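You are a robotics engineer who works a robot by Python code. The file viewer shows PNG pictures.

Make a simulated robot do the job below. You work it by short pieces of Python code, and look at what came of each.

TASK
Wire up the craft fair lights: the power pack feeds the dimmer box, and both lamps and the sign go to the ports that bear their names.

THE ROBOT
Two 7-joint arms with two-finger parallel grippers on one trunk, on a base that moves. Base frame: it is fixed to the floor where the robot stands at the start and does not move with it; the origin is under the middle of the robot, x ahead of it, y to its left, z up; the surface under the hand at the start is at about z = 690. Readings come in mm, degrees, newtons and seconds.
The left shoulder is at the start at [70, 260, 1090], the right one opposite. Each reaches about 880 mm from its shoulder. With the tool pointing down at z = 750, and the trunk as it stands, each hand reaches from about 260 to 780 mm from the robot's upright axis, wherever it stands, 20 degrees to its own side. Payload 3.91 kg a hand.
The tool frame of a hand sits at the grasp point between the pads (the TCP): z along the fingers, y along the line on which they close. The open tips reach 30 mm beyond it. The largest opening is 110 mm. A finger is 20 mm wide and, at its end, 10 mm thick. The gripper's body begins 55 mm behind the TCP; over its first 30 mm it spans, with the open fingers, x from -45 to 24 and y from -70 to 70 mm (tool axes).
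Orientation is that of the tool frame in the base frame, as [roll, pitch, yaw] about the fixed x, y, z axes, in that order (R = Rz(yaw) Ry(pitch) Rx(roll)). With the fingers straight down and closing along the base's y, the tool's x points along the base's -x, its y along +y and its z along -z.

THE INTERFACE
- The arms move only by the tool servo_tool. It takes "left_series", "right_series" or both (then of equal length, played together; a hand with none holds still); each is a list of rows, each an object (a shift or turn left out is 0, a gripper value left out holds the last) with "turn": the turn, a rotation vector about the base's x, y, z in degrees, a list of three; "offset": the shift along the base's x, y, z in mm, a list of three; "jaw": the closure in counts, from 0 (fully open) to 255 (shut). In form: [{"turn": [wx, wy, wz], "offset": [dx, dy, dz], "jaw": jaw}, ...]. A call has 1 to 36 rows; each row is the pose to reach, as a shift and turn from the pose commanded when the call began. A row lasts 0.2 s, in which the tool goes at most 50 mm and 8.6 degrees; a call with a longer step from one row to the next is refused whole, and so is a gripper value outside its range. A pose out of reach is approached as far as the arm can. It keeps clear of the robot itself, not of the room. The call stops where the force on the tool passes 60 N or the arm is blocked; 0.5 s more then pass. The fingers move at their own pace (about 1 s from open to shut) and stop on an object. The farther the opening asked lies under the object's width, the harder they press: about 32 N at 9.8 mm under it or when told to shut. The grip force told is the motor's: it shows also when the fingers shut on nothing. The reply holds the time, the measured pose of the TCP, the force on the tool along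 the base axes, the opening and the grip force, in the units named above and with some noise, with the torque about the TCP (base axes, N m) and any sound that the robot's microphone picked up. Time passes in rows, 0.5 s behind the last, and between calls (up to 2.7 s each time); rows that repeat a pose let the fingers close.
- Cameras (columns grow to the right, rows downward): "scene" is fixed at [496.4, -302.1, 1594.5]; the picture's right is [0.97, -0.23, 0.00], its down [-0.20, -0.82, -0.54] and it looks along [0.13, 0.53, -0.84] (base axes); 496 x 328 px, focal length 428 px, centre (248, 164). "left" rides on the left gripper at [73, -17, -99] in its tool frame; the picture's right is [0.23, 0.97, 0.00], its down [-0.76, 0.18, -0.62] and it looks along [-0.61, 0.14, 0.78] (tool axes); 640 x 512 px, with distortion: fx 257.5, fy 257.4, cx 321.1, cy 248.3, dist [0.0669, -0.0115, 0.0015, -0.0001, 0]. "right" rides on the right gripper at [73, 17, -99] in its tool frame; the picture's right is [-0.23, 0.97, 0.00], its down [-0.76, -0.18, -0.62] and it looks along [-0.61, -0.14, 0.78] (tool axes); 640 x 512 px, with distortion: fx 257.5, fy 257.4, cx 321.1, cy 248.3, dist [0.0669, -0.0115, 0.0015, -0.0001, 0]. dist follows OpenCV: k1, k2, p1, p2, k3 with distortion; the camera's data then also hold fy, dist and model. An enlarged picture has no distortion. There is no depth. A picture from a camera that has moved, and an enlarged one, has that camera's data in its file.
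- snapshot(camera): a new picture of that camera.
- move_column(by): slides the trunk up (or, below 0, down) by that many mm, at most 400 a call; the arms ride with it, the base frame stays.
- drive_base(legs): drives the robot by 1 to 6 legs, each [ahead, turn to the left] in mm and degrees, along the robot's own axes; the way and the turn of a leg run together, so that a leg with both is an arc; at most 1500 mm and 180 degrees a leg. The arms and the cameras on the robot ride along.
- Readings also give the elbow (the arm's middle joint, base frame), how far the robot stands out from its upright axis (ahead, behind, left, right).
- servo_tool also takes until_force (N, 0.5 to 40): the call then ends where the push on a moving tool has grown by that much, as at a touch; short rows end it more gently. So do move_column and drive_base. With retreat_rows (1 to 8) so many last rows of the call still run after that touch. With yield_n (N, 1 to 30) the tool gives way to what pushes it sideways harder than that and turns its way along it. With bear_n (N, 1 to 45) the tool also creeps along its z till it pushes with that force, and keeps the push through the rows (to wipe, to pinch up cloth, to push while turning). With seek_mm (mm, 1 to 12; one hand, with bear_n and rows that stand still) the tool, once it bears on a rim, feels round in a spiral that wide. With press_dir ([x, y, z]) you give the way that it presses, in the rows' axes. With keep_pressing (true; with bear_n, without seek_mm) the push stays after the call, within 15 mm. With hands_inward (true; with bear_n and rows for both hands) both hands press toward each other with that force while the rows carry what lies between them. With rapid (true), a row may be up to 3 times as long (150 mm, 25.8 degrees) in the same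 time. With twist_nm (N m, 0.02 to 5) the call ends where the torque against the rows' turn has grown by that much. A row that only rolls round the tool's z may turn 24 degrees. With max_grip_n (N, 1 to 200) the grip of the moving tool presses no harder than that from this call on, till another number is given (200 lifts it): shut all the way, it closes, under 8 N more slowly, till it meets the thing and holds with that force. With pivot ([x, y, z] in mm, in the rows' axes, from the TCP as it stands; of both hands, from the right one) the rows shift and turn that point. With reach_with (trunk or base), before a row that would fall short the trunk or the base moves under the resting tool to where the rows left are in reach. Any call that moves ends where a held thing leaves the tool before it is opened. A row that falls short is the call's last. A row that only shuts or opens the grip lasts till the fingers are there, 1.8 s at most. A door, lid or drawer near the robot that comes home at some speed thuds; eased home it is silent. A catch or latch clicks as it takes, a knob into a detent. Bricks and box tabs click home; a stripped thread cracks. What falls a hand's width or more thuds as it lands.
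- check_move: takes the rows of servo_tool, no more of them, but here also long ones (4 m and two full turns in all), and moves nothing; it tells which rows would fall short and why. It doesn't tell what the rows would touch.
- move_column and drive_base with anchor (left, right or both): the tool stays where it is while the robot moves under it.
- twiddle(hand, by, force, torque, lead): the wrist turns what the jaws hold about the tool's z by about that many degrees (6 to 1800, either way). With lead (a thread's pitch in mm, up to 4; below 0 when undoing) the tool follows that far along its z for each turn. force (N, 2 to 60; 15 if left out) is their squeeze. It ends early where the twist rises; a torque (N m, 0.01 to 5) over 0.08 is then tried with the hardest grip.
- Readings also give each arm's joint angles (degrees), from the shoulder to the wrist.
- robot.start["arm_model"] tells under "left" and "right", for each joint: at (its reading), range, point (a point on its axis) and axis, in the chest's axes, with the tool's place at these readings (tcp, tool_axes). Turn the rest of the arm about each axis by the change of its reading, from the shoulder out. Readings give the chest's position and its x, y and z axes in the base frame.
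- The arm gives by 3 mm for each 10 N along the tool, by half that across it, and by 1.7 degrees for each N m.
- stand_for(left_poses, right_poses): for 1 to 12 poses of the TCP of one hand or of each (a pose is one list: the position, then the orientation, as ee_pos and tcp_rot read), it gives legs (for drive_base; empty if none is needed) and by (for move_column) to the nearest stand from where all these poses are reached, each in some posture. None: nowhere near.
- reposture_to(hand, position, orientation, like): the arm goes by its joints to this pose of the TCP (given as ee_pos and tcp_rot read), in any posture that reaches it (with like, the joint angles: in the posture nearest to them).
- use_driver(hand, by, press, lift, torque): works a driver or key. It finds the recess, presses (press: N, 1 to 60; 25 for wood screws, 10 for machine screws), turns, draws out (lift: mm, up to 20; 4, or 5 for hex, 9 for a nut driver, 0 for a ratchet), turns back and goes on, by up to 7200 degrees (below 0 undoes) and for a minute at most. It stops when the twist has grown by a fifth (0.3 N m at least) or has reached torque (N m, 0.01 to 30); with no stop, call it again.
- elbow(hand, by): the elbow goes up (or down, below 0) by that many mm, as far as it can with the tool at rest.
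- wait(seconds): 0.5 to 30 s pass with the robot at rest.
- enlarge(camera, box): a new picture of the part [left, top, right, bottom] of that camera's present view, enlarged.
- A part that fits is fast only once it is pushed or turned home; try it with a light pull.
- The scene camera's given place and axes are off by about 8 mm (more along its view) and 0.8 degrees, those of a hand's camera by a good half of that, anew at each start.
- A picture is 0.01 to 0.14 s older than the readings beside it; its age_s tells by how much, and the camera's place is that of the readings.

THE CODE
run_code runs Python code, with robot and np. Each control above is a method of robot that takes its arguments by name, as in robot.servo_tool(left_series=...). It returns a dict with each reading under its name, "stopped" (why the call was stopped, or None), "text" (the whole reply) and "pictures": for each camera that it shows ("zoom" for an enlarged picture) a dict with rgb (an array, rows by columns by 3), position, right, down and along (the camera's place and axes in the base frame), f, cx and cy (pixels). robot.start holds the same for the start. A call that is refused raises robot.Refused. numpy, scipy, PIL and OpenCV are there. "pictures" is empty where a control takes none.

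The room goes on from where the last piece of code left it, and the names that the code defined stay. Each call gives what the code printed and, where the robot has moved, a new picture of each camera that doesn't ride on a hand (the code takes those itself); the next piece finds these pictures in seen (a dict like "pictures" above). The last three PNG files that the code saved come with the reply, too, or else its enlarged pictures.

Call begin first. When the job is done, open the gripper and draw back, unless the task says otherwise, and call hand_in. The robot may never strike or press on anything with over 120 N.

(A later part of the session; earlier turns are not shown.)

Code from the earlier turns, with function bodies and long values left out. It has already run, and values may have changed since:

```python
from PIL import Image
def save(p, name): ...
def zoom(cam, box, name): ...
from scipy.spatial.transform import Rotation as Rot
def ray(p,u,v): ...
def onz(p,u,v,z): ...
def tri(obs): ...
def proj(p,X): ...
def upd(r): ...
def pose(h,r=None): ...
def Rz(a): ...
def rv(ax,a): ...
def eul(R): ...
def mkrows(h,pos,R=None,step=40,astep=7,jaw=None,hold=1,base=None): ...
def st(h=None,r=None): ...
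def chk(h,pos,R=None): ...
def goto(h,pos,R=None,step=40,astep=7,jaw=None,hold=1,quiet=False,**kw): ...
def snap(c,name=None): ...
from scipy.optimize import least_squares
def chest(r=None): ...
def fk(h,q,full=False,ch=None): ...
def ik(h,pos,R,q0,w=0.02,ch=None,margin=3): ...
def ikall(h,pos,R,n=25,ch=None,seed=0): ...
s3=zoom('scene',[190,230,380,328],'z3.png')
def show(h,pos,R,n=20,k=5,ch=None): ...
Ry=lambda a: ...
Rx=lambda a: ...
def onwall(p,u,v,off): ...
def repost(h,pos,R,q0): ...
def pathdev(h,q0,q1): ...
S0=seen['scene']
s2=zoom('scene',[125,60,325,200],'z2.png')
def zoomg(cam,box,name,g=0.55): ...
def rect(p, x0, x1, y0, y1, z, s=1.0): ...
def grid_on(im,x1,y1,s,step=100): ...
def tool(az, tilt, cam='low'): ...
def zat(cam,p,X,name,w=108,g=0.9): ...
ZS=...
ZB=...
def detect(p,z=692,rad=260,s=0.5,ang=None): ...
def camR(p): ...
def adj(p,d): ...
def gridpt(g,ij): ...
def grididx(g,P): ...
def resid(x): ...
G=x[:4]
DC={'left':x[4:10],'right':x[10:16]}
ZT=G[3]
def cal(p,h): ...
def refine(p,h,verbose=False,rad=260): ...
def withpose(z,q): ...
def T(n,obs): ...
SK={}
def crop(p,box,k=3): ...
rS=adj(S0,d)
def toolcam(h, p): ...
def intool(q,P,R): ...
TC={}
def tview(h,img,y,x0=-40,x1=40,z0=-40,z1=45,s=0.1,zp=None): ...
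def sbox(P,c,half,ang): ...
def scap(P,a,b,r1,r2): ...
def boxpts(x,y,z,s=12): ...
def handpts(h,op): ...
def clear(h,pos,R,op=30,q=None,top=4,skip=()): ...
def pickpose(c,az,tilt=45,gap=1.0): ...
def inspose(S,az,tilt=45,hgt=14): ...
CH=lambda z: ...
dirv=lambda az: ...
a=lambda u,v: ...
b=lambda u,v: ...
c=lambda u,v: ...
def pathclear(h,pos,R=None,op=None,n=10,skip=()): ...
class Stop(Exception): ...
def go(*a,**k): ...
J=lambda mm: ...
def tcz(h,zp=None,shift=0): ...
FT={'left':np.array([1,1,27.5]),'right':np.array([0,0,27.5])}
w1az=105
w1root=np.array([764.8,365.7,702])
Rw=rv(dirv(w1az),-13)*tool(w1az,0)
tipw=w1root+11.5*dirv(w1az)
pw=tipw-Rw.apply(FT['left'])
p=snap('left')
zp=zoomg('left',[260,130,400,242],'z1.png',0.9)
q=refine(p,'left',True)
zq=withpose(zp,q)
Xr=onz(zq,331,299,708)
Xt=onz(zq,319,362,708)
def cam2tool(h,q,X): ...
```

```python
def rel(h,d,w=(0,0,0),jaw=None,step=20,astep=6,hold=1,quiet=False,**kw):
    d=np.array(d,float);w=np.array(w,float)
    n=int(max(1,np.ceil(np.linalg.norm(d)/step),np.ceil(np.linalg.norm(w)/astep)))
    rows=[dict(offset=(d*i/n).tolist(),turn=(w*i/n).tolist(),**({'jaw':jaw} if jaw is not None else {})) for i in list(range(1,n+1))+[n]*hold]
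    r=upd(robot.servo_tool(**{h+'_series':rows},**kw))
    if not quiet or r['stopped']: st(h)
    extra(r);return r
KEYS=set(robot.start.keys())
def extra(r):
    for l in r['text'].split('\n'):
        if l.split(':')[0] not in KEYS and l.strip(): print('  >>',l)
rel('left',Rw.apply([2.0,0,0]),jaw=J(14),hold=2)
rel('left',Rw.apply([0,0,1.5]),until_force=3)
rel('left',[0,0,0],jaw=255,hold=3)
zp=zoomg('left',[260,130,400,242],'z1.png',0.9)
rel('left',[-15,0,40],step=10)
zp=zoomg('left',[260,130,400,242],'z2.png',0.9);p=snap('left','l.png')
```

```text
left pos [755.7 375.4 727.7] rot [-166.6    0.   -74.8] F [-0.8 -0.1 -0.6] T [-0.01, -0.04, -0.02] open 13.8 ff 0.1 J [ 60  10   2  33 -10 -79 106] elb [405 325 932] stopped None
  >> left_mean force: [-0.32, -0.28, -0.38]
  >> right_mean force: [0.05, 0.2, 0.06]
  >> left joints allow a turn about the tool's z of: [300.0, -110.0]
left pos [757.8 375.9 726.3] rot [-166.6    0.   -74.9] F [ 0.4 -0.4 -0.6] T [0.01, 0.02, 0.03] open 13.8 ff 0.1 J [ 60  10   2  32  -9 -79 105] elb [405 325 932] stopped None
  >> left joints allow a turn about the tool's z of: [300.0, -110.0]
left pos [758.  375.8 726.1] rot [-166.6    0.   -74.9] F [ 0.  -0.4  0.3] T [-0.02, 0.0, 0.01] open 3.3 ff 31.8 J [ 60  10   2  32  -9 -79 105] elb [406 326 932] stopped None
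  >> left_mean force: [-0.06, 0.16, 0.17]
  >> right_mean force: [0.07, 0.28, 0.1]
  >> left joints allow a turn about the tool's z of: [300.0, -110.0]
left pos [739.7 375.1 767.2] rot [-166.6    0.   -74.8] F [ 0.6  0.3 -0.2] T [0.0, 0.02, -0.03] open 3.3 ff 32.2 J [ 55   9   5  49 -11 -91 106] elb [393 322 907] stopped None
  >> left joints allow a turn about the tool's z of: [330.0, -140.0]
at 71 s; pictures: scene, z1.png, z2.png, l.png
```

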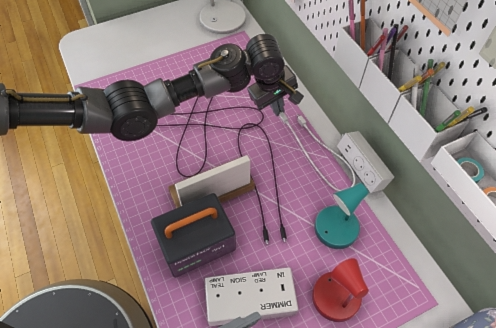

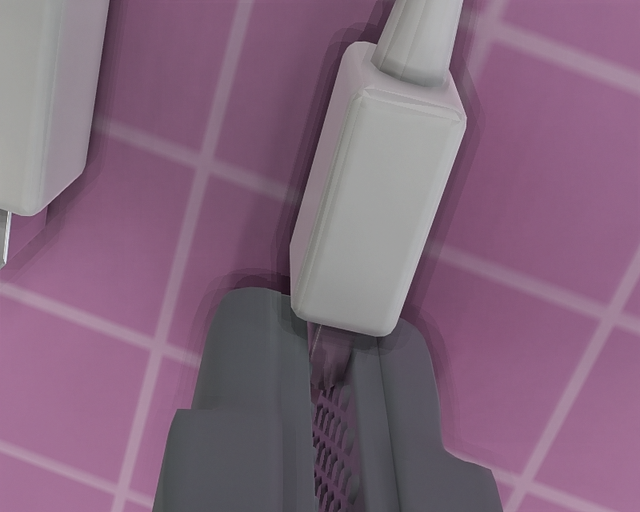

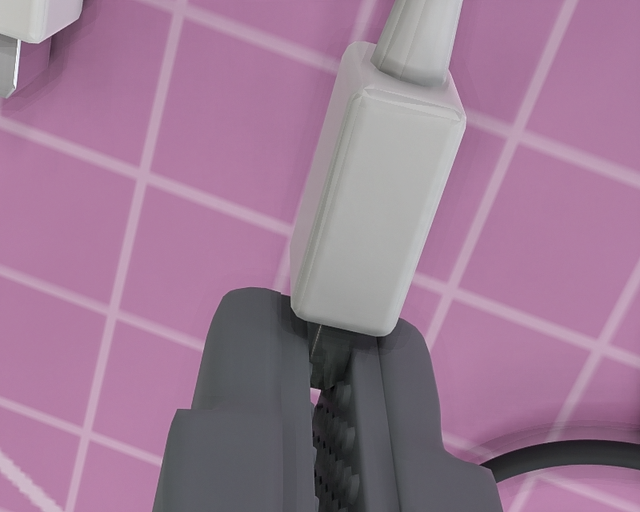

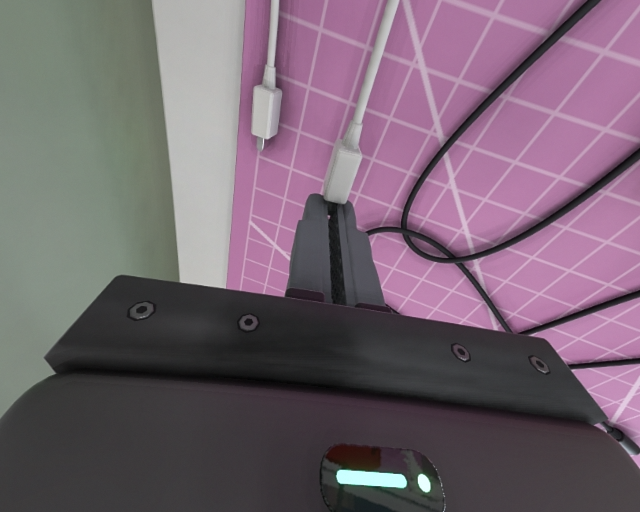

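```python
p0,r0=pose('left');Rt=tool(0,90)
w=(Rt*r0.inv()).as_rotvec()
go('left',[720,350,880],Rot.from_rotvec(w*0.4)*r0,step=20,astep=4)
r=upd(robot.move_column(by=120));st();extra(r)
```

```text
left pos [722.1 350.9 880.5] rot [-144.2   32.3  -97.6] F [0.4 0.8 0.8] T [-0.02, 0.02, -0.02] open 3.3 ff 32.6 J [ 46  20 -17  88 -20 -91 100] elb [349 380 863] stopped None
left pos [722.7 350.5 998.9] rot [-144.3   32.2  -97.6] F [ 0.2 -0.5 -0.9] T [0.02, 0.0, 0.03] open 3.3 ff 32.4 J [ 46  19 -16  88 -24 -91 103] elb [347 377 986] stopped None
right pos [ 541.  -232.8 1139.2] rot [-179.7   59.7 -159.5] F [ 0.3  1.  -0.1] T [-0.03, -0.01, 0.01] open 110.0 ff 0.1 J [110  54 -95 137 -59 -36 146] elb [ 303 -551 1295] stopped None
at 76 s; pictures: scene
```

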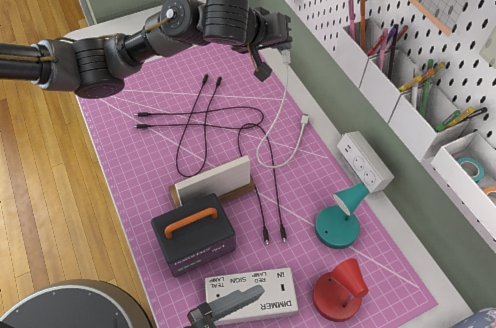

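```python
go('left',[710,320,1180],tool(0,90),step=15,astep=3)
s=snap('scene','a.png')
go('left',[700,300,1390],tool(0,90),step=10)
```

```text
left pos [ 709.6  320.4 1180. ] rot [-17.2  89.6 -17.3] F [ 0.5  0.5 -0.1] T [0.03, 0.03, 0.0] open 3.3 ff 31.6 J [ 73  54 -75 109   8 -53  75] elb [ 309  549 1150] stopped None
left pos [ 699.6  299.9 1390.8] rot [-156.9   89.8 -157.1] F [0.3 0.6 0.2] T [0.0, 0.0, -0.02] open 3.3 ff 31.7 J [ 98  44 -57 101 -54 -52 111] elb [ 356  505 1267] stopped None
at 86 s; pictures: scene, a.png
```

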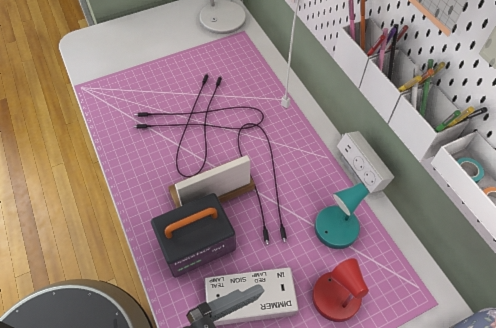

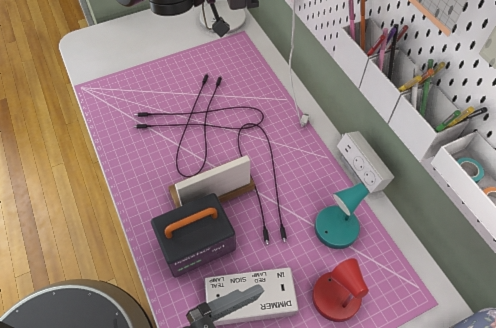

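```python
def onx(p,u,v,x):
    o,d=ray(p,u,v);return o+d*(x-o[0])/d[0]
def ony(p,u,v,y):
    o,d=ray(p,u,v);return o+d*(y-o[1])/d[1]
ims=[]
for i in range(4):
    z=robot.enlarge(camera='scene',box=[245,70,328,125])['pictures']['zoom'];ims.append(z['rgb'][::2,::2]);upd(robot.wait(seconds=0.6))
Image.fromarray(np.vstack([np.hstack(ims[:2]),np.hstack(ims[2:])])).save('a.png')
print(onx(rS,286,104,722),ony(rS,286,104,300))
```

```text
[722.  267.4 901.3] [734.7 300.  860.9]
at 90 s; pictures: scene, a.png
```

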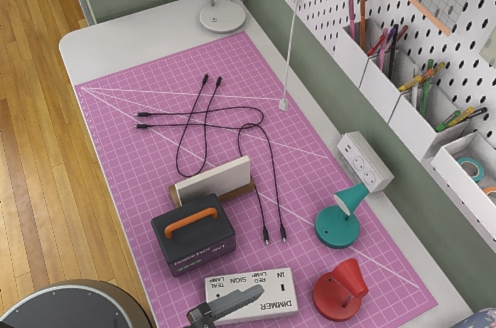

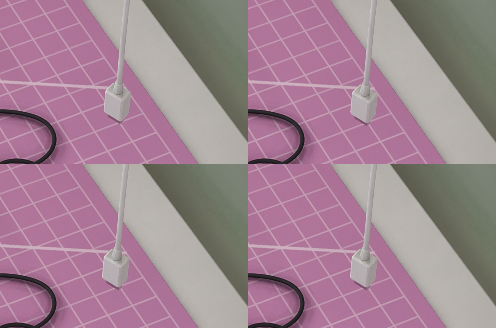

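```python
go('right',[590,-130,900],tool(83.4,45),jaw=J(50))
go('left',[610,20,1400],tool(0,90),step=12,hold=3)
upd(robot.wait(seconds=3))
p=snap('right','r.png')
```

```text
right pos [ 590.1 -130.7  900.2] rot [179.8  45.2 -97. ] F [0.  0.5 0.2] T [0.04, -0.01, -0.02] open 50.2 ff 0.0 J [  83   36 -103   87  -34   19   62] elb [ 390 -460 1164] stopped None
left pos [ 610.6   20.4 1400.4] rot [92.8 89.6 92.7] F [ 0.1  0.  -0.3] T [0.02, 0.01, 0.01] open 3.3 ff 32.0 J [  82    0  -41  106  -24 -102   64] elb [ 446  238 1186] stopped None
at 104 s; pictures: scene, r.png
```

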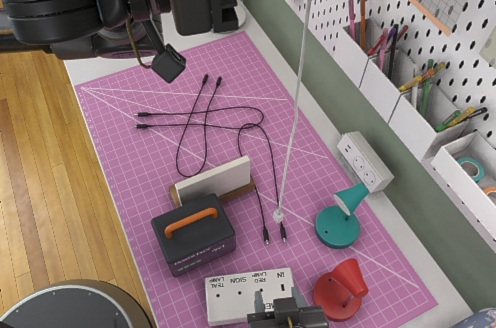

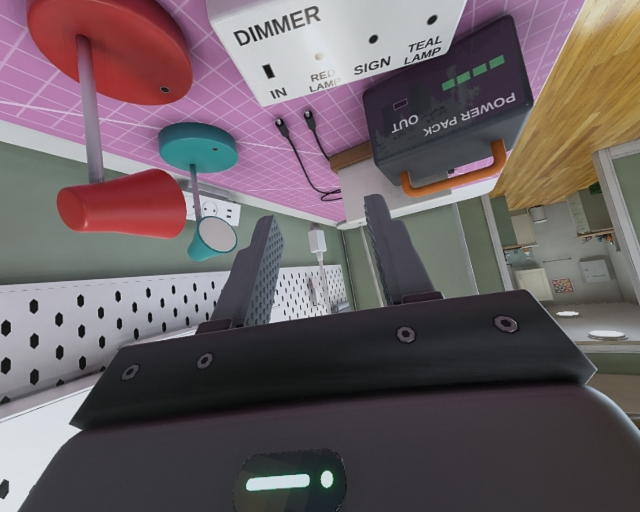

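```python
def full_uv(z,u,v):
    return np.array([(u-z['cx'])/z['f']*S0['f']+S0['cx'],(v-z['cy'])/z['f']*S0['f']+S0['cy']])
kp=[(SK['IN'],full_uv(s3,242,222)),(SK['RED'],full_uv(s3,186,229)),(SK['SIGN'],full_uv(s3,130,236)),(SK['TEAL'],full_uv(s3,73,243)),(SK['teall'],full_uv(s3,356,77)),(SK['redl'],full_uv(s3,365,202)),
    ([367.8,452.8,698.7],full_uv(s2,33,156)),([374.9,492.8,698.7],full_uv(s2,37,130)),([840.1,319.5,1039.6],(310+160/5-.5,140/5-.5))]
Xs=np.array([a for a,b in kp]);Us=np.array([b for a,b in kp])
d=least_squares(lambda d:np.r_[((proj(adj(S0,d),Xs)-Us)/.3).ravel(),d/np.array([8,8,12,.8,.8,.8])],np.zeros(6),loss='soft_l1').x
print(d,np.round(proj(adj(S0,d),Xs)-Us,2).tolist())
for it in range(2):
    q=adj(S0,d);P,uv=detect(q,z=ZT,ang=np.radians(G[2]),rad=600);ij,er=grididx(G,P);k=er<4;X=gridpt(G,ij[k])
    d=least_squares(lambda d:np.r_[((proj(adj(S0,d),np.r_[X,Xs])-np.r_[uv[k],Us])/.3).ravel(),d/np.array([8,8,12,.8,.8,.8])],d,loss='cauchy').x
    print(len(P),np.percentile(er,[10,50,90]),d)
print(np.round(proj(adj(S0,d),Xs)-Us,2).tolist())
DC['scene']=d;rS=adj(S0,d)
def cz(cam,X,name=None,w=108,g=0.9,ref=None):
    # calibrated zoom centred on X
    if cam=='scene': q=rS
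    else:
        p=snap(cam);q=refine(p,cam) if ref else cal(p,cam)
    z=zat(cam,q,X,name or 'tmp_.png',w=w,g=g)
    return withpose(z,q)
zs=cz('scene',[633,20,870],'z1.png',w=83);zr=cz('right',[633,20,870],'z2.png')
```

```text
[ 3.  -4.9 -5.2  0.1  0.1  0.2] [[-0.07, -0.02], [-0.08, -0.03], [-0.2, -0.07], [-0.08, 0.07], [0.16, -0.23], [0.44, -0.01], [0.16, 0.51], [-0.32, -0.22], [0.08, 0.17]]
402 [ 1.3  6.9 11.7] [ 4.1 -7.3 -5.1 -0.1  0.   0.2]
395 [ 0.3  7.2 11.6] [ 4.  -7.4 -5.1 -0.1  0.   0.2]
[[-0.54, -0.45], [-0.53, -0.46], [-0.64, -0.52], [-0.5, -0.39], [-0.24, -0.67], [-0.05, -0.43], [-0.15, -0.17], [-0.62, -0.92], [-0.16, -0.27]]
at 105 s; pictures: z1.png, z2.png
```

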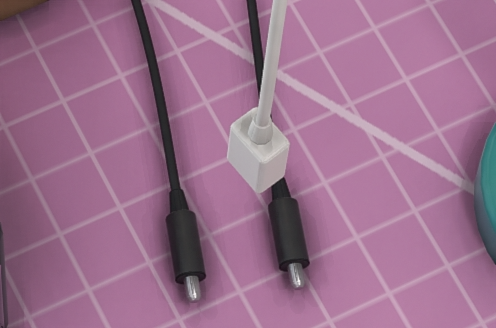

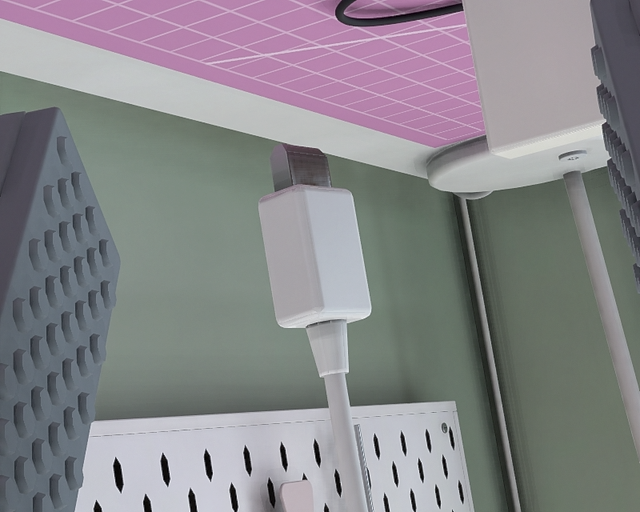

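```python
DC['scene']=np.array([3.,-4.9,-5.2,0.1,0.1,0.2])
DC['scene']=least_squares(lambda d:np.r_[((proj(adj(S0,d),Xs)-Us)/.3).ravel(),d/np.array([8,8,12,.8,.8,.8])],np.zeros(6),loss='soft_l1').x;rS=adj(S0,DC['scene'])
Rn=tool(-39,90)
go('left',np.array([625,-10,1405])-Rn.apply([0,0,23]),Rn,step=5,astep=2.5,hold=3)
upd(robot.wait(seconds=4))
zs=cz('scene',[625,-10,875],'z1.png',w=83);zr=cz('right',[625,-10,875],'z2.png')
```

```text
NOT MOVED left hand would fall short: row 6 (row 6: joint 2, 5 at its end (1 is at the shoulder); short by 4.0 mm and 7.0 degrees; another posture of the arm reaches the last pose; with reach_with the robot looks for a place from which the rows are in reach)
Traceback (most recent call last):
  File "code53", line 5, in <module>
    go('left',np.array([625,-10,1405])-Rn.apply([0,0,23]),Rn,step=5,astep=2.5,hold=3)
    ~~^^^^^^^^^^^^^^^^^^^^^^^^^^^^^^^^^^^^^^^^^^^^^^^^^^^^^^^^^^^^^^^^^^^^^^^^^^^^^^^
  File "code39", line 6, in go
    if r is None: raise Stop()
                  ^^^^^^^^^^^^
Stop
at 105 s; pictures: scene
```

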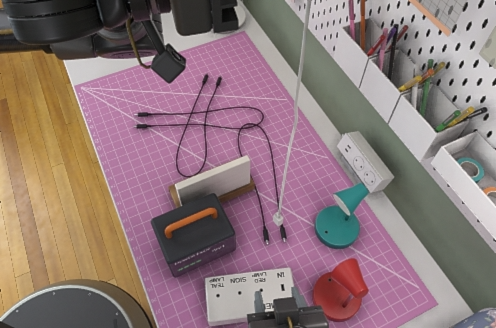

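```python
for a in (-30,-25,-20,-15):
    Rn=tool(a,90);t=chk('left',np.array([630,10,1405])-Rn.apply([0,0,23]),Rn);print(a,t[:120])
    if 'every' in t: break
go('left',np.array([630,10,1405])-Rn.apply([0,0,23]),Rn,step=5,astep=2.5,hold=3)
upd(robot.move_column(by=40))
upd(robot.wait(seconds=4))
zs=cz('scene',[630,10,915],'z1.png',w=83);zr=cz('right',[630,10,915],'z2.png');st()
```

```text
-30 every row is in reach
left pos [ 609.    22.  1405.6] rot [ -90.9   89.6 -120.3] F [ 0.6 -0.5 -0.9] T [0.0, -0.02, 0.03] open 3.3 ff 31.8 J [ 73 -23 -18 107  74 -93 -63] elb [ 408  102 1141] stopped None
left pos [ 608.9   21.6 1446.5] rot [ -88.8   89.7 -118.3] F [ 0.3  0.2 -0.1] T [0.01, 0.0, 0.02] open 3.3 ff 32.4 J [ 74 -23 -18 106  76 -93 -64] elb [ 410  107 1183] stopped None
right pos [ 591.8 -131.1  940. ] rot [179.7  45.2 -97.1] F [ 0.7 -0.1 -0.1] T [0.0, 0.01, 0.02] open 50.2 ff 0.1 J [  83   37 -103   88  -33   19   63] elb [ 390 -460 1205] stopped None
at 115 s; pictures: scene, z1.png, z2.png
```

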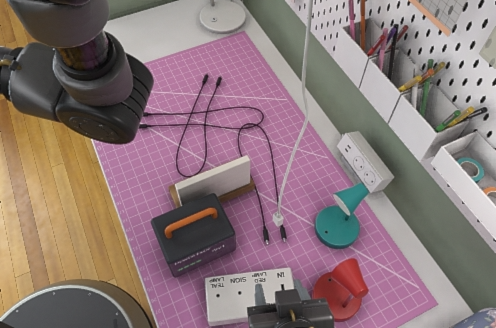

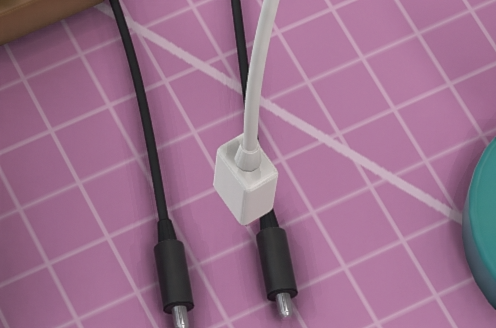

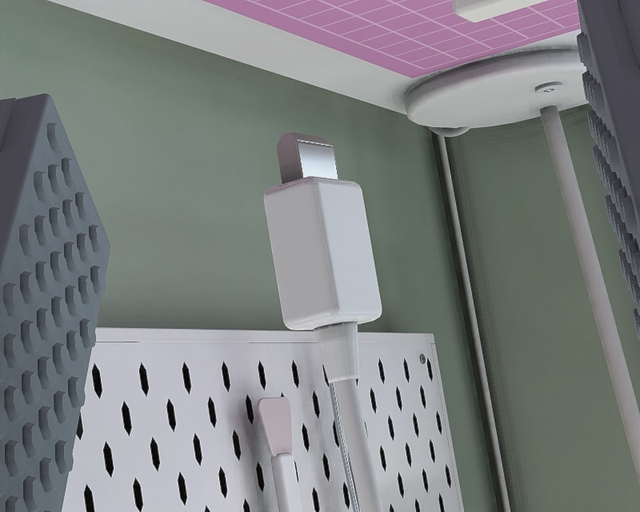

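```python
A=T('relief end',[(zs,251,147),(zr,342,379)])
B=T('near edge top',[(zs,251,191),(zr,337,322)]);C=T('near edge bot',[(zs,246,225),(zr,315,178)])
D=T('-x edge top',[(zs,218,152),(zr,381,314)]);E=T('+x edge top',[(zs,277,174),(zr,287,327)])
F=T('-x edge bot',[(zs,213,183),(zr,360,185)])
print(B-D,np.degrees(np.arctan2(*(B-D)[1::-1])),E-B,C-B,F-D)
```

```text
relief end [627.9   4.3 938.6] [0.2 0.2]
near edge top [625.3  -5.  929.4] [0.8 0.8]
near edge bot [625.4  -3.9 903.7] [1. 1.]
-x edge top [620.2   9.9 927.9] [0.2 0.2]
+x edge top [634.9  -1.1 928.2] [0.3 0.3]
-x edge bot [620.4  11.5 903.7] [0.2 0.2]
[  5.1 -14.8   1.5] -71.15057409514237 [ 9.6  3.9 -1.2] [  0.1   1.  -25.7] [  0.2   1.6 -24.3]
at 115 s; pictures: none, as the robot has not moved
```

```python
Rg=tool(106,45);cor=np.array([10.,0,27.5])
pg=np.array([627.6,4.6,908.5])-2*dirv(106)-Rg.apply(cor)
go('right',pg-35*dirv(106),Rg,jaw=J(36),hold=2)
zs=cz('scene',[630,0,915],'z1.png',w=83);zr=cz('right',[628,5,915],'z2.png',w=130)
print(proj(zr,[[627.9,4.3,938.6],[625.4,-3.9,903.7]]))
```

```text
right pos [640.7 -42.1 934. ] rot [-179.9   44.9  -73.6] F [-0.9  0.7 -1.5] T [0.01, -0.03, 0.03] open 35.1 ff 0.0 J [  86   10 -115   49  -37   51   44] elb [ 448 -296 1212] stopped None
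[[348.9 418.8]
 [335.3 157.2]]
at 117 s; pictures: scene, z1.png, z2.png
```

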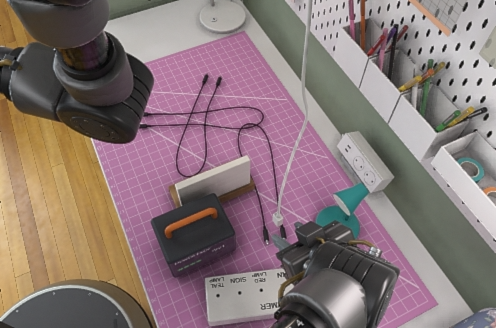

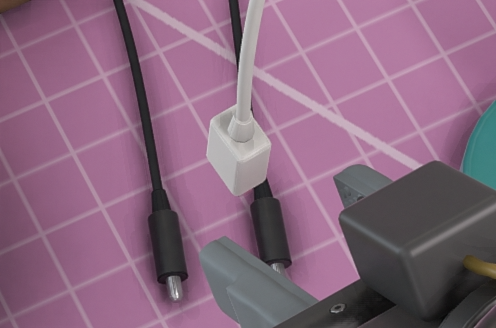

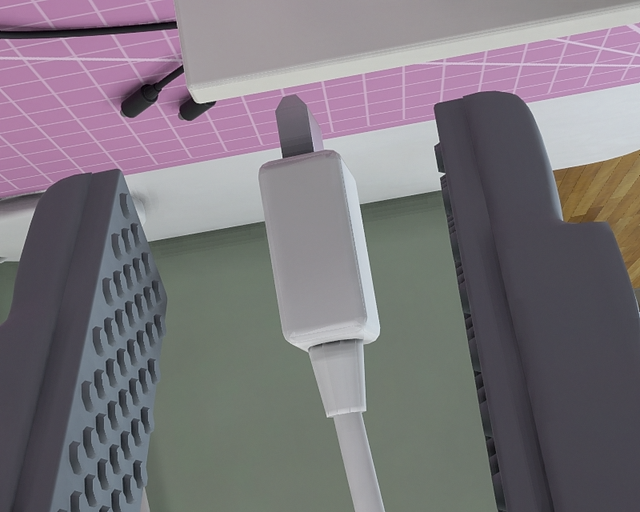

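```python
print(tri([(tcz('right',zr,-17.55),120,170),(tcz('right',zr,17.55),436,104),(tcz('right',None,-55),227,226),(tcz('right',None,55),420.5,184.5)]))
print(tri([(tcz('right',zr,-17.55),167,302),(tcz('right',ZB,55),490,125)]))
print(tri([(zs,244,119),(zr,348,413)]))
rel('right',35*dirv(106),step=10,hold=2)
zs=cz('scene',[630,0,915],'z1.png',w=83);zr=cz('right',[628,5,915],'z2.png',w=130)
```

```text
(array([ 9.4,  0.1, 24.9]), array([0.8, 0.8, 1. , 0.5]))
(array([-9.3, -0.5, 23.8]), array([0.2, 0.2]))
(array([627.9,   4.1, 937.8]), array([0., 0.]))
right pos [630.   -8.  936.3] rot [-179.8   45.   -73.7] F [0.1 0.  0.8] T [-0.04, 0.01, -0.03] open 35.1 ff 0.2 J [  86    8 -112   51  -38   47   46] elb [ 446 -280 1211] stopped None
  >> left_mean force: [-0.08, 0.17, -0.18]
  >> right_mean force: [0.21, 0.02, -0.06]
  >> right joints allow a turn about the tool's z of: [160.0, -250.0]
at 118 s; pictures: scene, z1.png, z2.png
```

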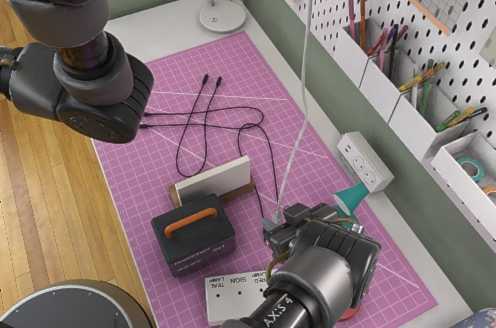

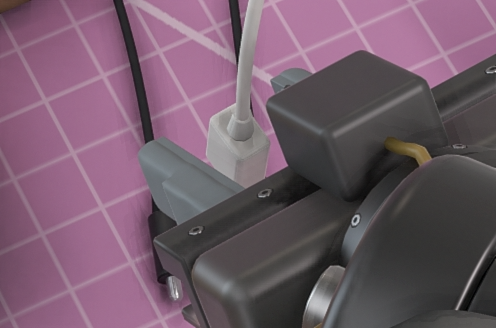

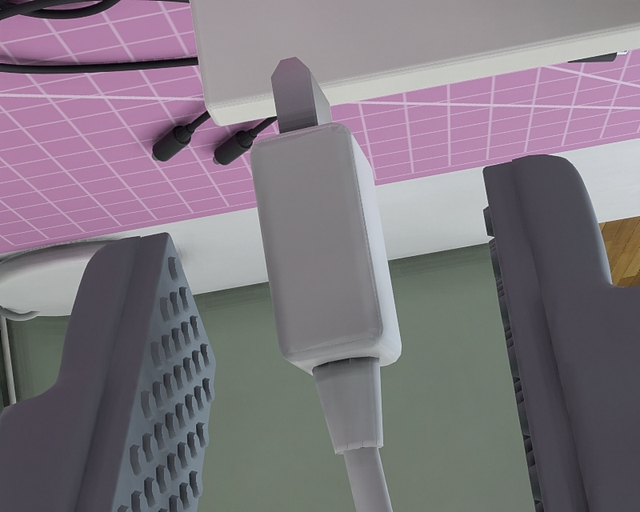

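```python
def fitcorner(h,obs):
    def f(x):
        out=[]
        for zp,half,u,v in obs:
            out+=list((proj(tcz(h,zp),[x[0],x[1]+half+np.sign(half)*x[3],x[2]])[0]-[u,v])/(1. if zp is not None else .3))
        return out
    s=least_squares(f,[10,0,28,0]);return s.x,np.round(s.fun,1)
print(fitcorner('right',[(zr,-17.55,168,233),(zr,17.55,483,168),(None,-55,227,226),(None,55,420.5,184.5)]))
print(fitcorner('left',[(ZS,-54.9,245,111),(None,54.9,426.5,217.5),(zq,-12.2,219,281),(zq,12.2,432,327)]))
rel('right',[0,0,-2],jaw=J(20),hold=2)
rel('right',[0,0,0],jaw=255,hold=3)
zs=cz('scene',[630,0,915],'z1.png',w=83);zr=cz('right',[628,5,915],'z2.png',w=108)
```

```text
(array([ 7.7, -0.4, 28.2,  1.1]), array([ 1.1, -0. ,  1.3,  1.6, -2.7, -5.4, -0.8,  2.5]))
(array([10.3,  1.4, 27.5,  0.9]), array([-0.7, -0.3, -1.3, -2. ,  0.8,  1.3,  1.1,  0.5]))
right pos [632.1  -9.6 933.9] rot [-179.9   45.   -73.7] F [-0.5  0.5  0.8] T [0.02, 0.0, -0.02] open 20.2 ff 0.0 J [  86    7 -113   50  -38   48   46] elb [ 448 -276 1208] stopped None
  >> left_mean force: [-0.51, 0.66, -0.29]
  >> right_mean force: [-0.03, -0.11, 0.04]
  >> right joints allow a turn about the tool's z of: [160.0, -250.0]
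right pos [632.3  -9.6 933.7] rot [-179.9   45.   -73.7] F [-0.1 -0.2 -0.2] T [0.01, 0.03, 0.0] open 11.1 ff 31.4 J [  86    7 -113   50  -38   48   46] elb [ 448 -276 1208] stopped None
  >> left_mean force: [-0.16, -0.16, -0.46]
  >> right_mean force: [-0.19, 0.04, 0.28]
  >> right joints allow a turn about the tool's z of: [160.0, -250.0]
at 120 s; pictures: scene, z1.png, z2.png
```

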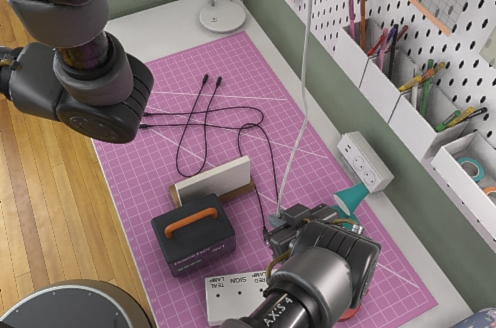

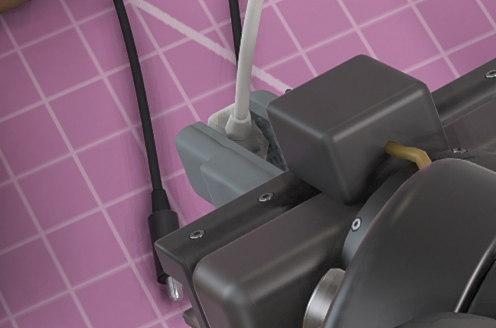

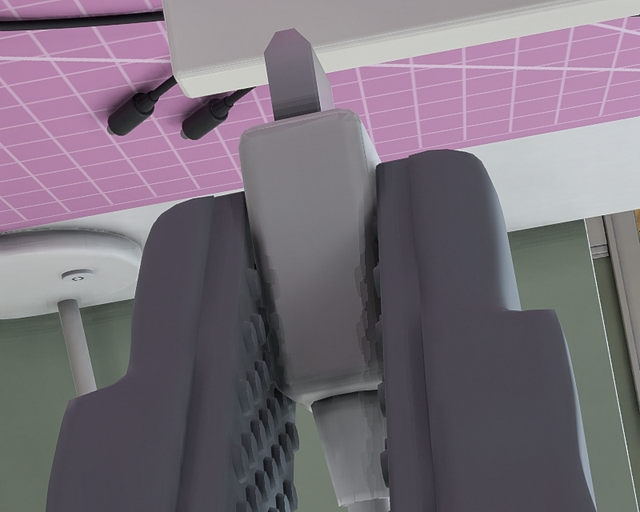

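```python
TI={}
zr0=zr
# remember first view in tool frame
P_,R_=pose('right')
print(tri([(zs,238,118),(zr,363,502)]))
for p,R in [([470,60,1200],tool(-20,75)),([440,60,1000],tool(-35,60))]:
    print(chk('left',p,R))
```

```text
(array([627. ,   4.7, 938.5]), array([0.9, 0.9]))
left hand would fall short: row 8 (row 8: joint 4 at its end (1 is at the shoulder); short by 33.0 mm and 2.0 degrees; the last pose is in reach with the trunk moved by -100.0 mm; with reach_with the robot looks for a place from which the rows are in reach)
every row is in reach
at 120 s; pictures: scene
```

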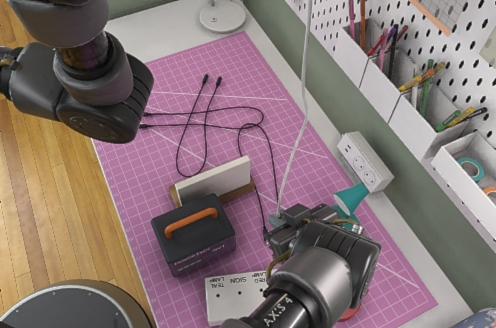

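```python
go('left',[450,50,1010],tool(-35,60),step=20,astep=3,hold=2)
p=snap('left','l.png');zl=cz('left',[628,5,915],'z1.png',w=107)
```

```text
left pos [ 449.8   49.8 1011.3] rot [-179.5   59.9  145.1] F [-0.7  0.5  0.6] T [0.02, 0.01, 0.02] open 3.3 ff 31.8 J [ 19   9 -56 140  66 -85 -39] elb [210 293 902] stopped None
at 126 s; pictures: scene, l.png, z1.png
```

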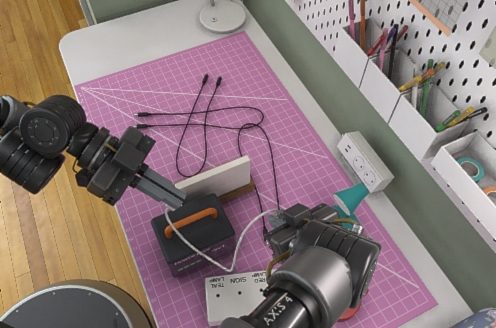

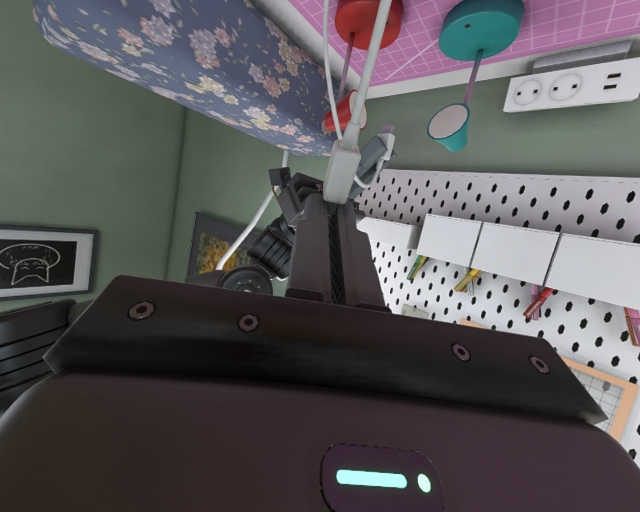

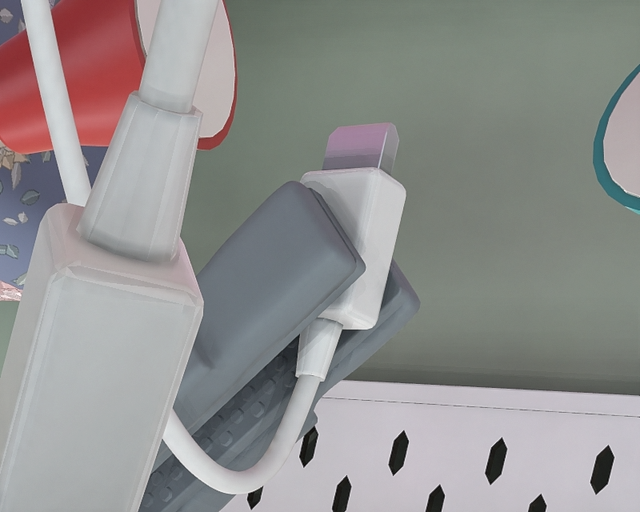

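```python
def toolpose_from_cam(h,q):
    M=camR(q);Mt=camR(TC[h]);R=M@Mt.T
    return q['position']-R@TC[h]['position'],Rot.from_matrix(R)
def avgcam(h,n=6):
    ps=[cal(snap(h),h) for i in range(n)]
    q=dict(ps[0]);q['position']=np.mean([p['position'] for p in ps],0)
    M=Rot.from_matrix([camR(p) for p in ps]).mean().as_matrix();q['right'],q['down'],q['along']=M.T
    return q,np.std([p['position'] for p in ps],0)
qr,sd=avgcam('right');print(sd);ql,sd=avgcam('left');print(sd)
PR,RR=toolpose_from_cam('right',qr);print(PR,pose('right')[0])
zlt=intool(withpose(zl,ql),PR,RR);zrt=tcz('right',zr0)
print(zlt['position'])
for n,(u,v,y) in dict(tipL=(333,128,0),tipR=(392,123,0),rel=(311,377,0),rootA=(322,170,2.25),rootB=(381,167,2.25),fc1=(303,181,6.5),fc2=(366,268,6.5)).items(): print(n,ony(zlt,u,v,y))
print(tri([(zlt,333,128),(zrt,288,30)]),tri([(zlt,311,377),(zrt,363,502)]),tri([(zlt,322,170),(zrt,321,111)]),tri([(zlt,303,181),(zrt,377,165)]))
```

```text
[0. 0. 0.]
[0. 0. 0.]
[631.3  -9.3 932.9] [632.2  -9.6 933.7]
[-181.8  249.8   89.1]
tipL [20.2  0.  36.7]
tipR [11.3  0.  45.3]
rel [-16.9   0.    9.8]
rootA [13.4  2.2 31.6]
rootB [ 4.4  2.2 40.2]
fc1 [11.4  6.5 28.8]
fc2 [-12.2   6.5  29.9]
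(array([19.8, -0. , 36.6]), array([0.3, 0.3])) (array([-16.7,  -1. ,   9.2]), array([0.4, 0.4])) (array([13.4,  1.7, 31.4]), array([0.3, 0.3])) (array([ 9.4,  6.7, 28.4]), array([1.6, 1.6]))
at 126 s; pictures: none, as the robot has not moved
```

```python
TIP=np.array([15.6,0,41.0]);ANG=45.8
Ri=tool(84,ANG)
def tip2tcp(X,R,tip=None): return np.array(X,float)-R.apply(TIP if tip is None else tip)
go('right',tip2tcp(SK['IN']+[0,0,90],Ri),Ri,step=15,astep=3)
go('right',tip2tcp(SK['IN']+[0,0,14],Ri),Ri,step=12,hold=2)
p=snap('right','r.png');qr=refine(p,'right',True)
zr=withpose(zat('right',qr,SK['IN']+[0,0,10],'z1.png',w=107),qr)
zl=cz('left',SK['IN']+[0,0,10],'z2.png',w=107)
print(proj(zr,[SK['IN']]))
```

```text
right pos [626.  -80.2 864.3] rot [-179.7   45.5  -95.8] F [ 0.6  0.3 -0.4] T [0.01, 0.0, 0.02] open 11.1 ff 31.8 J [  75   24 -104   68  -30   23   56] elb [ 416 -385 1152] stopped None
right pos [629.1 -82.2 788.7] rot [179.6  46.1 -96.1] F [-0.1 -0.3  0.8] T [0.0, -0.01, -0.02] open 11.1 ff 32.7 J [  68   18 -105   52  -26   29   50] elb [ 406 -350 1105] stopped None
few grid points 4
[[302.8 160.2]]
at 130 s; pictures: scene, r.png, z1.png, z2.png
```

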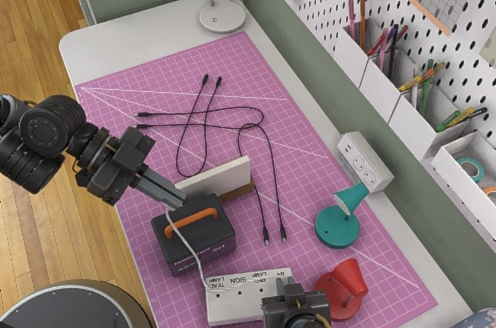

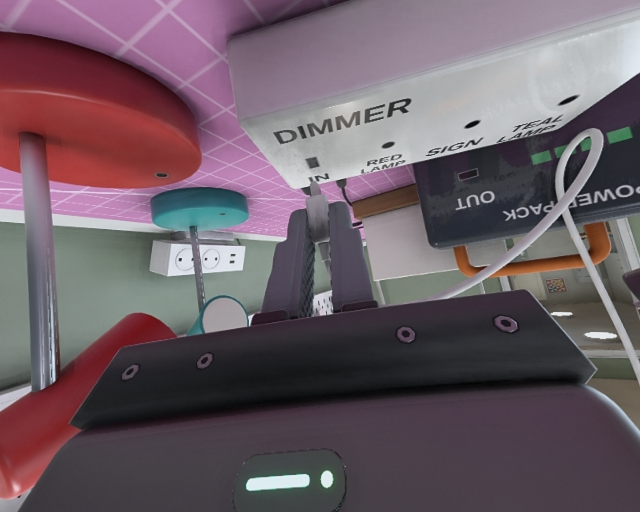

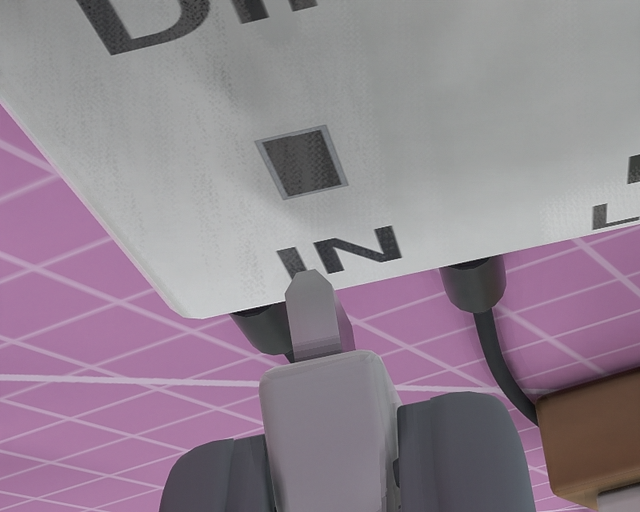

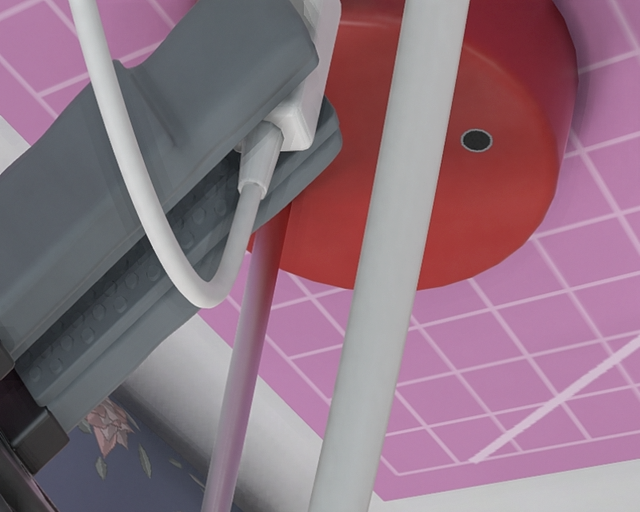

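```python
go('left',[470,50,960],tool(-25,42),step=15,astep=3,hold=2)
zl=cz('left',SK['IN']+[0,0,10],'z2.png',w=107)
PR,RR=toolpose_from_cam('right',qr)
cs=[onz(zr,u,v,734.4) for u,v in [(254,141),(327,124),(349,184),(285,200)]]
print(np.array(cs),np.mean(cs,0),'tip',PR+RR.apply(TIP),'axis',RR.apply([np.sin(np.radians(ANG)),0,np.cos(np.radians(ANG))]).round(3).tolist())
print(proj(zr,[PR+RR.apply([19.8,0,36.6])]),proj(zl,[SK['IN'],PR+RR.apply(TIP)]))
```

```text
left pos [470.   52.8 960.1] rot [179.4  42.2 154.5] F [-0.2 -0.2  0.2] T [0.0, 0.01, 0.0] open 3.3 ff 32.4 J [ 28  14 -60 129  38 -98   4] elb [255 326 928] stopped None
[[632.2 -70.3 734.4]
 [625.  -69.5 734.4]
 [626.7 -55.  734.4]
 [633.7 -55.4 734.4]] [629.4 -62.6 734.4] tip [629.3 -64.9 748.3] axis [-0.006, 0.007, -1.0]
[[309.9 267.2]] [[325.2 211.4]
 [308.7 267.2]]
at 132 s; pictures: scene, z2.png
```

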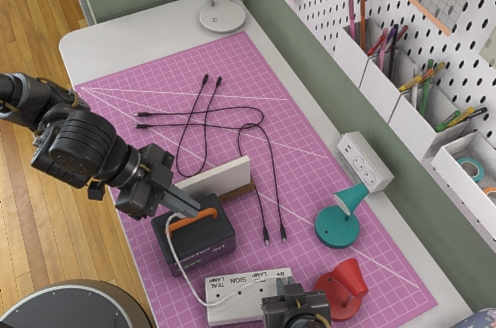

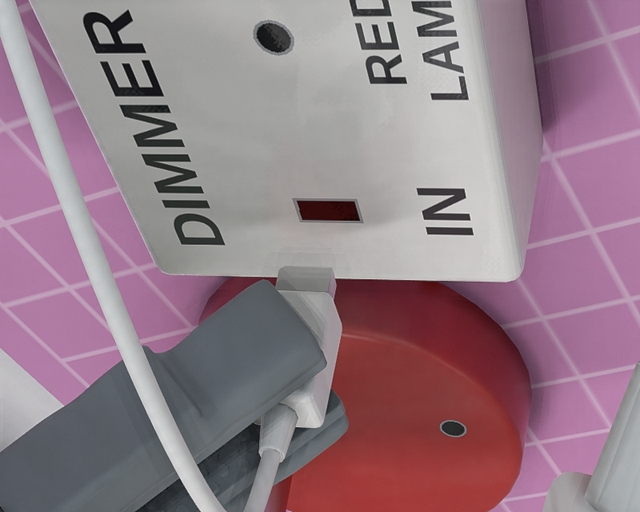

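```python
Sx=T('slot',[(zr,302.5,162),(zl,328,210.5)]);Tn=T('tip near',[(zr,308,269),(zl,279,267)])
Tc=Tn+6*dirv(84);d=Sx-Tc;print(d)
rel('right',[d[0],d[1],d[2]+3],step=5,hold=3)
zr=cz('right',SK['IN']+[0,0,5],'z1.png',w=107);zl=cz('left',SK['IN']+[0,0,5],'z2.png',w=107)
```

```text
slot [629.4 -62.8 734.2] [0.1 0.1]
tip near [628.6 -71.6 748.5] [0.2 0.2]
[  0.2   2.9 -14.3]
right pos [627.5 -78.8 777.5] rot [179.5  46.  -96.2] F [0.7 0.1 0. ] T [0.0, -0.03, 0.0] open 11.1 ff 33.0 J [  66   16 -106   49  -26   30   49] elb [ 406 -337 1095] stopped None
  >> left_mean force: [0.14, -0.34, 0.25]
  >> right_mean force: [-0.22, -0.01, 0.33]
  >> right joints allow a turn about the tool's z of: [190.0, -260.0]
at 133 s; pictures: scene, z1.png, z2.png
```

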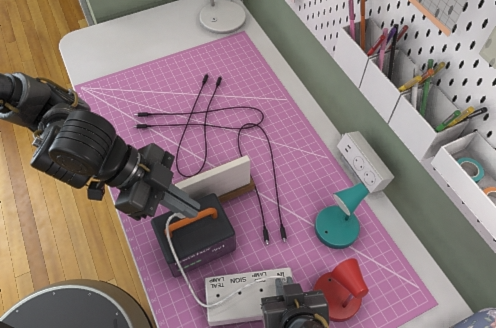

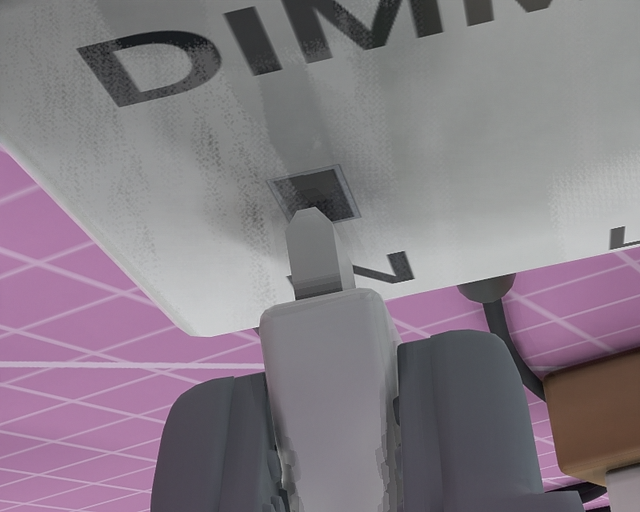

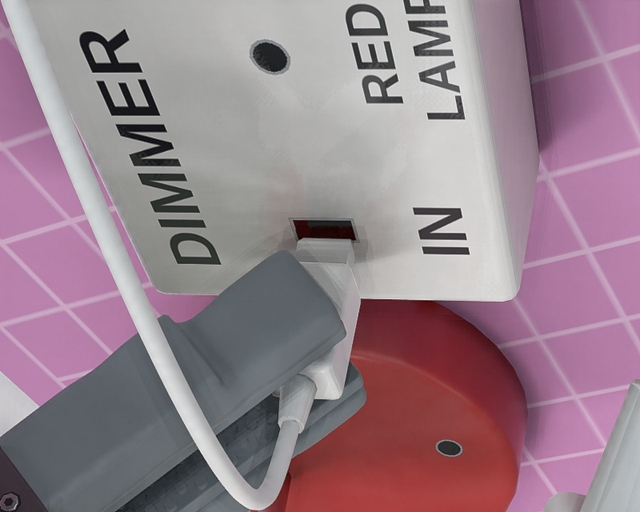

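```python
Sx=T('slot',[(zr,314,195),(zl,323.5,229)]);Tn=T('tip near',[(zr,307,208),(zl,299,238)])
Tc=Tn+5.7*dirv(84);d=Sx-Tc;print(d)
rel('right',[d[0],d[1],0],hold=1)
z0=pose('right')[0][2]
rel('right',[0,0,-9],step=1.5,until_force=6)
zr=cz('right',SK['IN']+[0,0,5],'z1.png',w=107);zl=cz('left',SK['IN']+[0,0,5],'z2.png',w=107)
```

```text
slot [629.3 -63.1 733.5] [0.4 0.4]
tip near [628.7 -68.2 736.3] [0. 0.]
[-0.1 -0.6 -2.8]
right pos [628.8 -80.2 777.4] rot [179.5  46.  -96.2] F [1.3 0.4 0.7] T [0.01, 0.03, -0.06] open 11.1 ff 32.2 J [  66   16 -106   49  -26   30   49] elb [ 406 -337 1095] stopped None
  >> right joints allow a turn about the tool's z of: [190.0, -260.0]
right pos [628.3 -81.1 771. ] rot [179.6  46.4 -96.1] F [ 0.  -0.1  0.8] T [-0.03, -0.04, -0.02] open 11.1 ff 32.0 J [  66   16 -106   48  -25   31   49] elb [ 405 -331 1093] stopped stopped in row 7 (right hand): the force on the tool changed by as much as was asked; the commanded pose now lies on the row's line, as far along as the tool got
  >> right joints allow a turn about the tool's z of: [180.0, -260.0]
  >> stopped in row 7 (right hand): the force on the tool changed by as much as was asked; the commanded pose now lies on the row's line, as far along as the tool got
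at 136 s; pictures: scene, z1.png, z2.png
```

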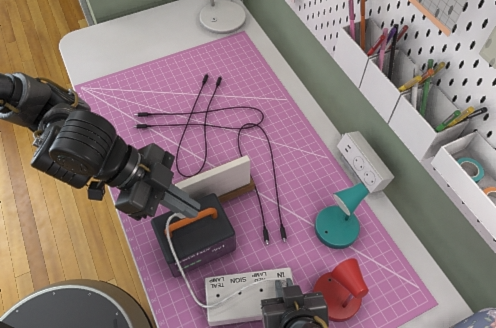

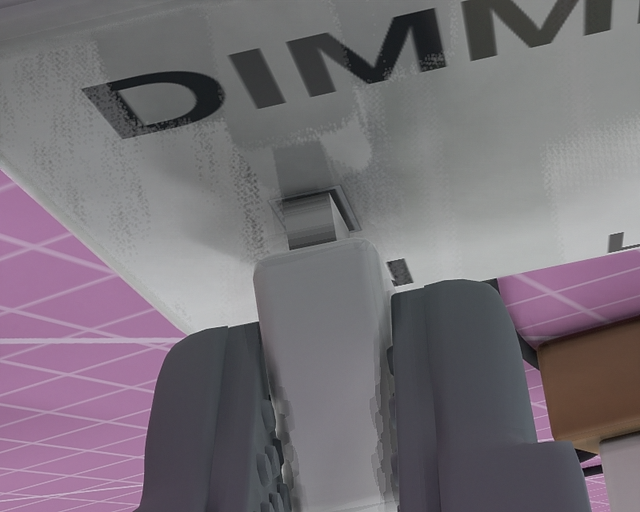

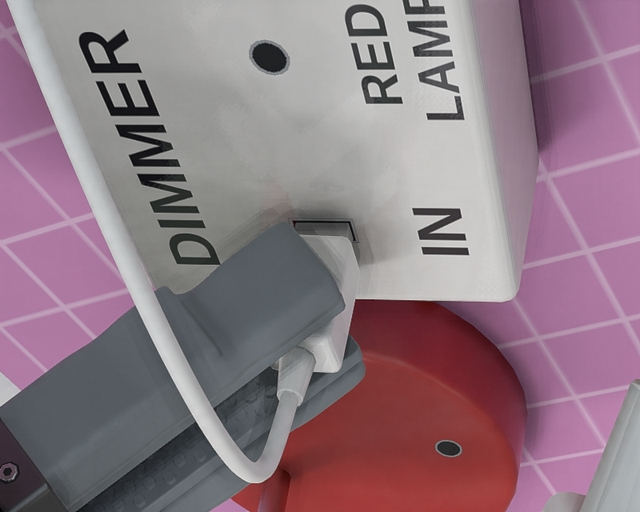

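```python
def push(h,d,total,stepmm=1.5,fmax=22,per=2):
    d=np.array(d,float);d/=np.linalg.norm(d);p0=pose(h)[0];done=0
    while done<total-1e-6:
        rows=[dict(offset=(d*stepmm*i/per).tolist()) for i in list(range(1,per+1))+[per,per]]
        r=upd(robot.servo_tool(**{h+'_series':rows}));done+=stepmm
        F=np.array(r.get(h+'_mean force',r[h+'_force']));P,R=pose(h)
        snd=[l for l in r['text'].split('\n') if 'sound' in l.lower() or 'click' in l.lower() or 'heard' in l.lower()]
        print(round(done,1),'moved',round(float((P-p0)@d),1),'F',F,'T',r[h+'_ft_torque'],snd,r['stopped'] or '')
        if -F@d>fmax or r['stopped']: break
    return r
push('right',[0,0,-1],13.5,fmax=20)
zr=cz('right',SK['IN']+[0,0,5],'z1.png',w=107);zl=cz('left',SK['IN']+[0,0,5],'z2.png',w=107)
```

```text
1.5 moved 0.0 F [-0.9 -0.   2.4] T [0.02, 0.01, 0.02] [] 
3.0 moved 0.0 F [-1.3 -0.1  4.7] T [0.07, 0.02, 0.02] [] 
4.5 moved -0.4 F [-1.8 -1.3  8. ] T [0.11, 0.04, 0.01] [] 
6.0 moved 1.8 F [-2.5 -1.   9.5] T [0.14, 0.09, 0.04] [] 
7.5 moved 3.2 F [-2.2 -1.7  8. ] T [0.13, 0.07, 0.04] [] 
9.0 moved 5.1 F [-2.4 -1.3  8.4] T [0.16, 0.07, 0.04] ['heard: snap'] 
10.5 moved 5.8 F [-3.1 -1.  10.1] T [0.16, 0.1, 0.06] [] 
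12.0 moved 5.8 F [-3.  -1.5 12.1] T [0.14, 0.09, 0.09] [] 
13.5 moved 5.9 F [-5.6 -1.9 16.2] T [0.11, 0.15, 0.08] []
at 144 s; pictures: scene, z1.png, z2.png
```

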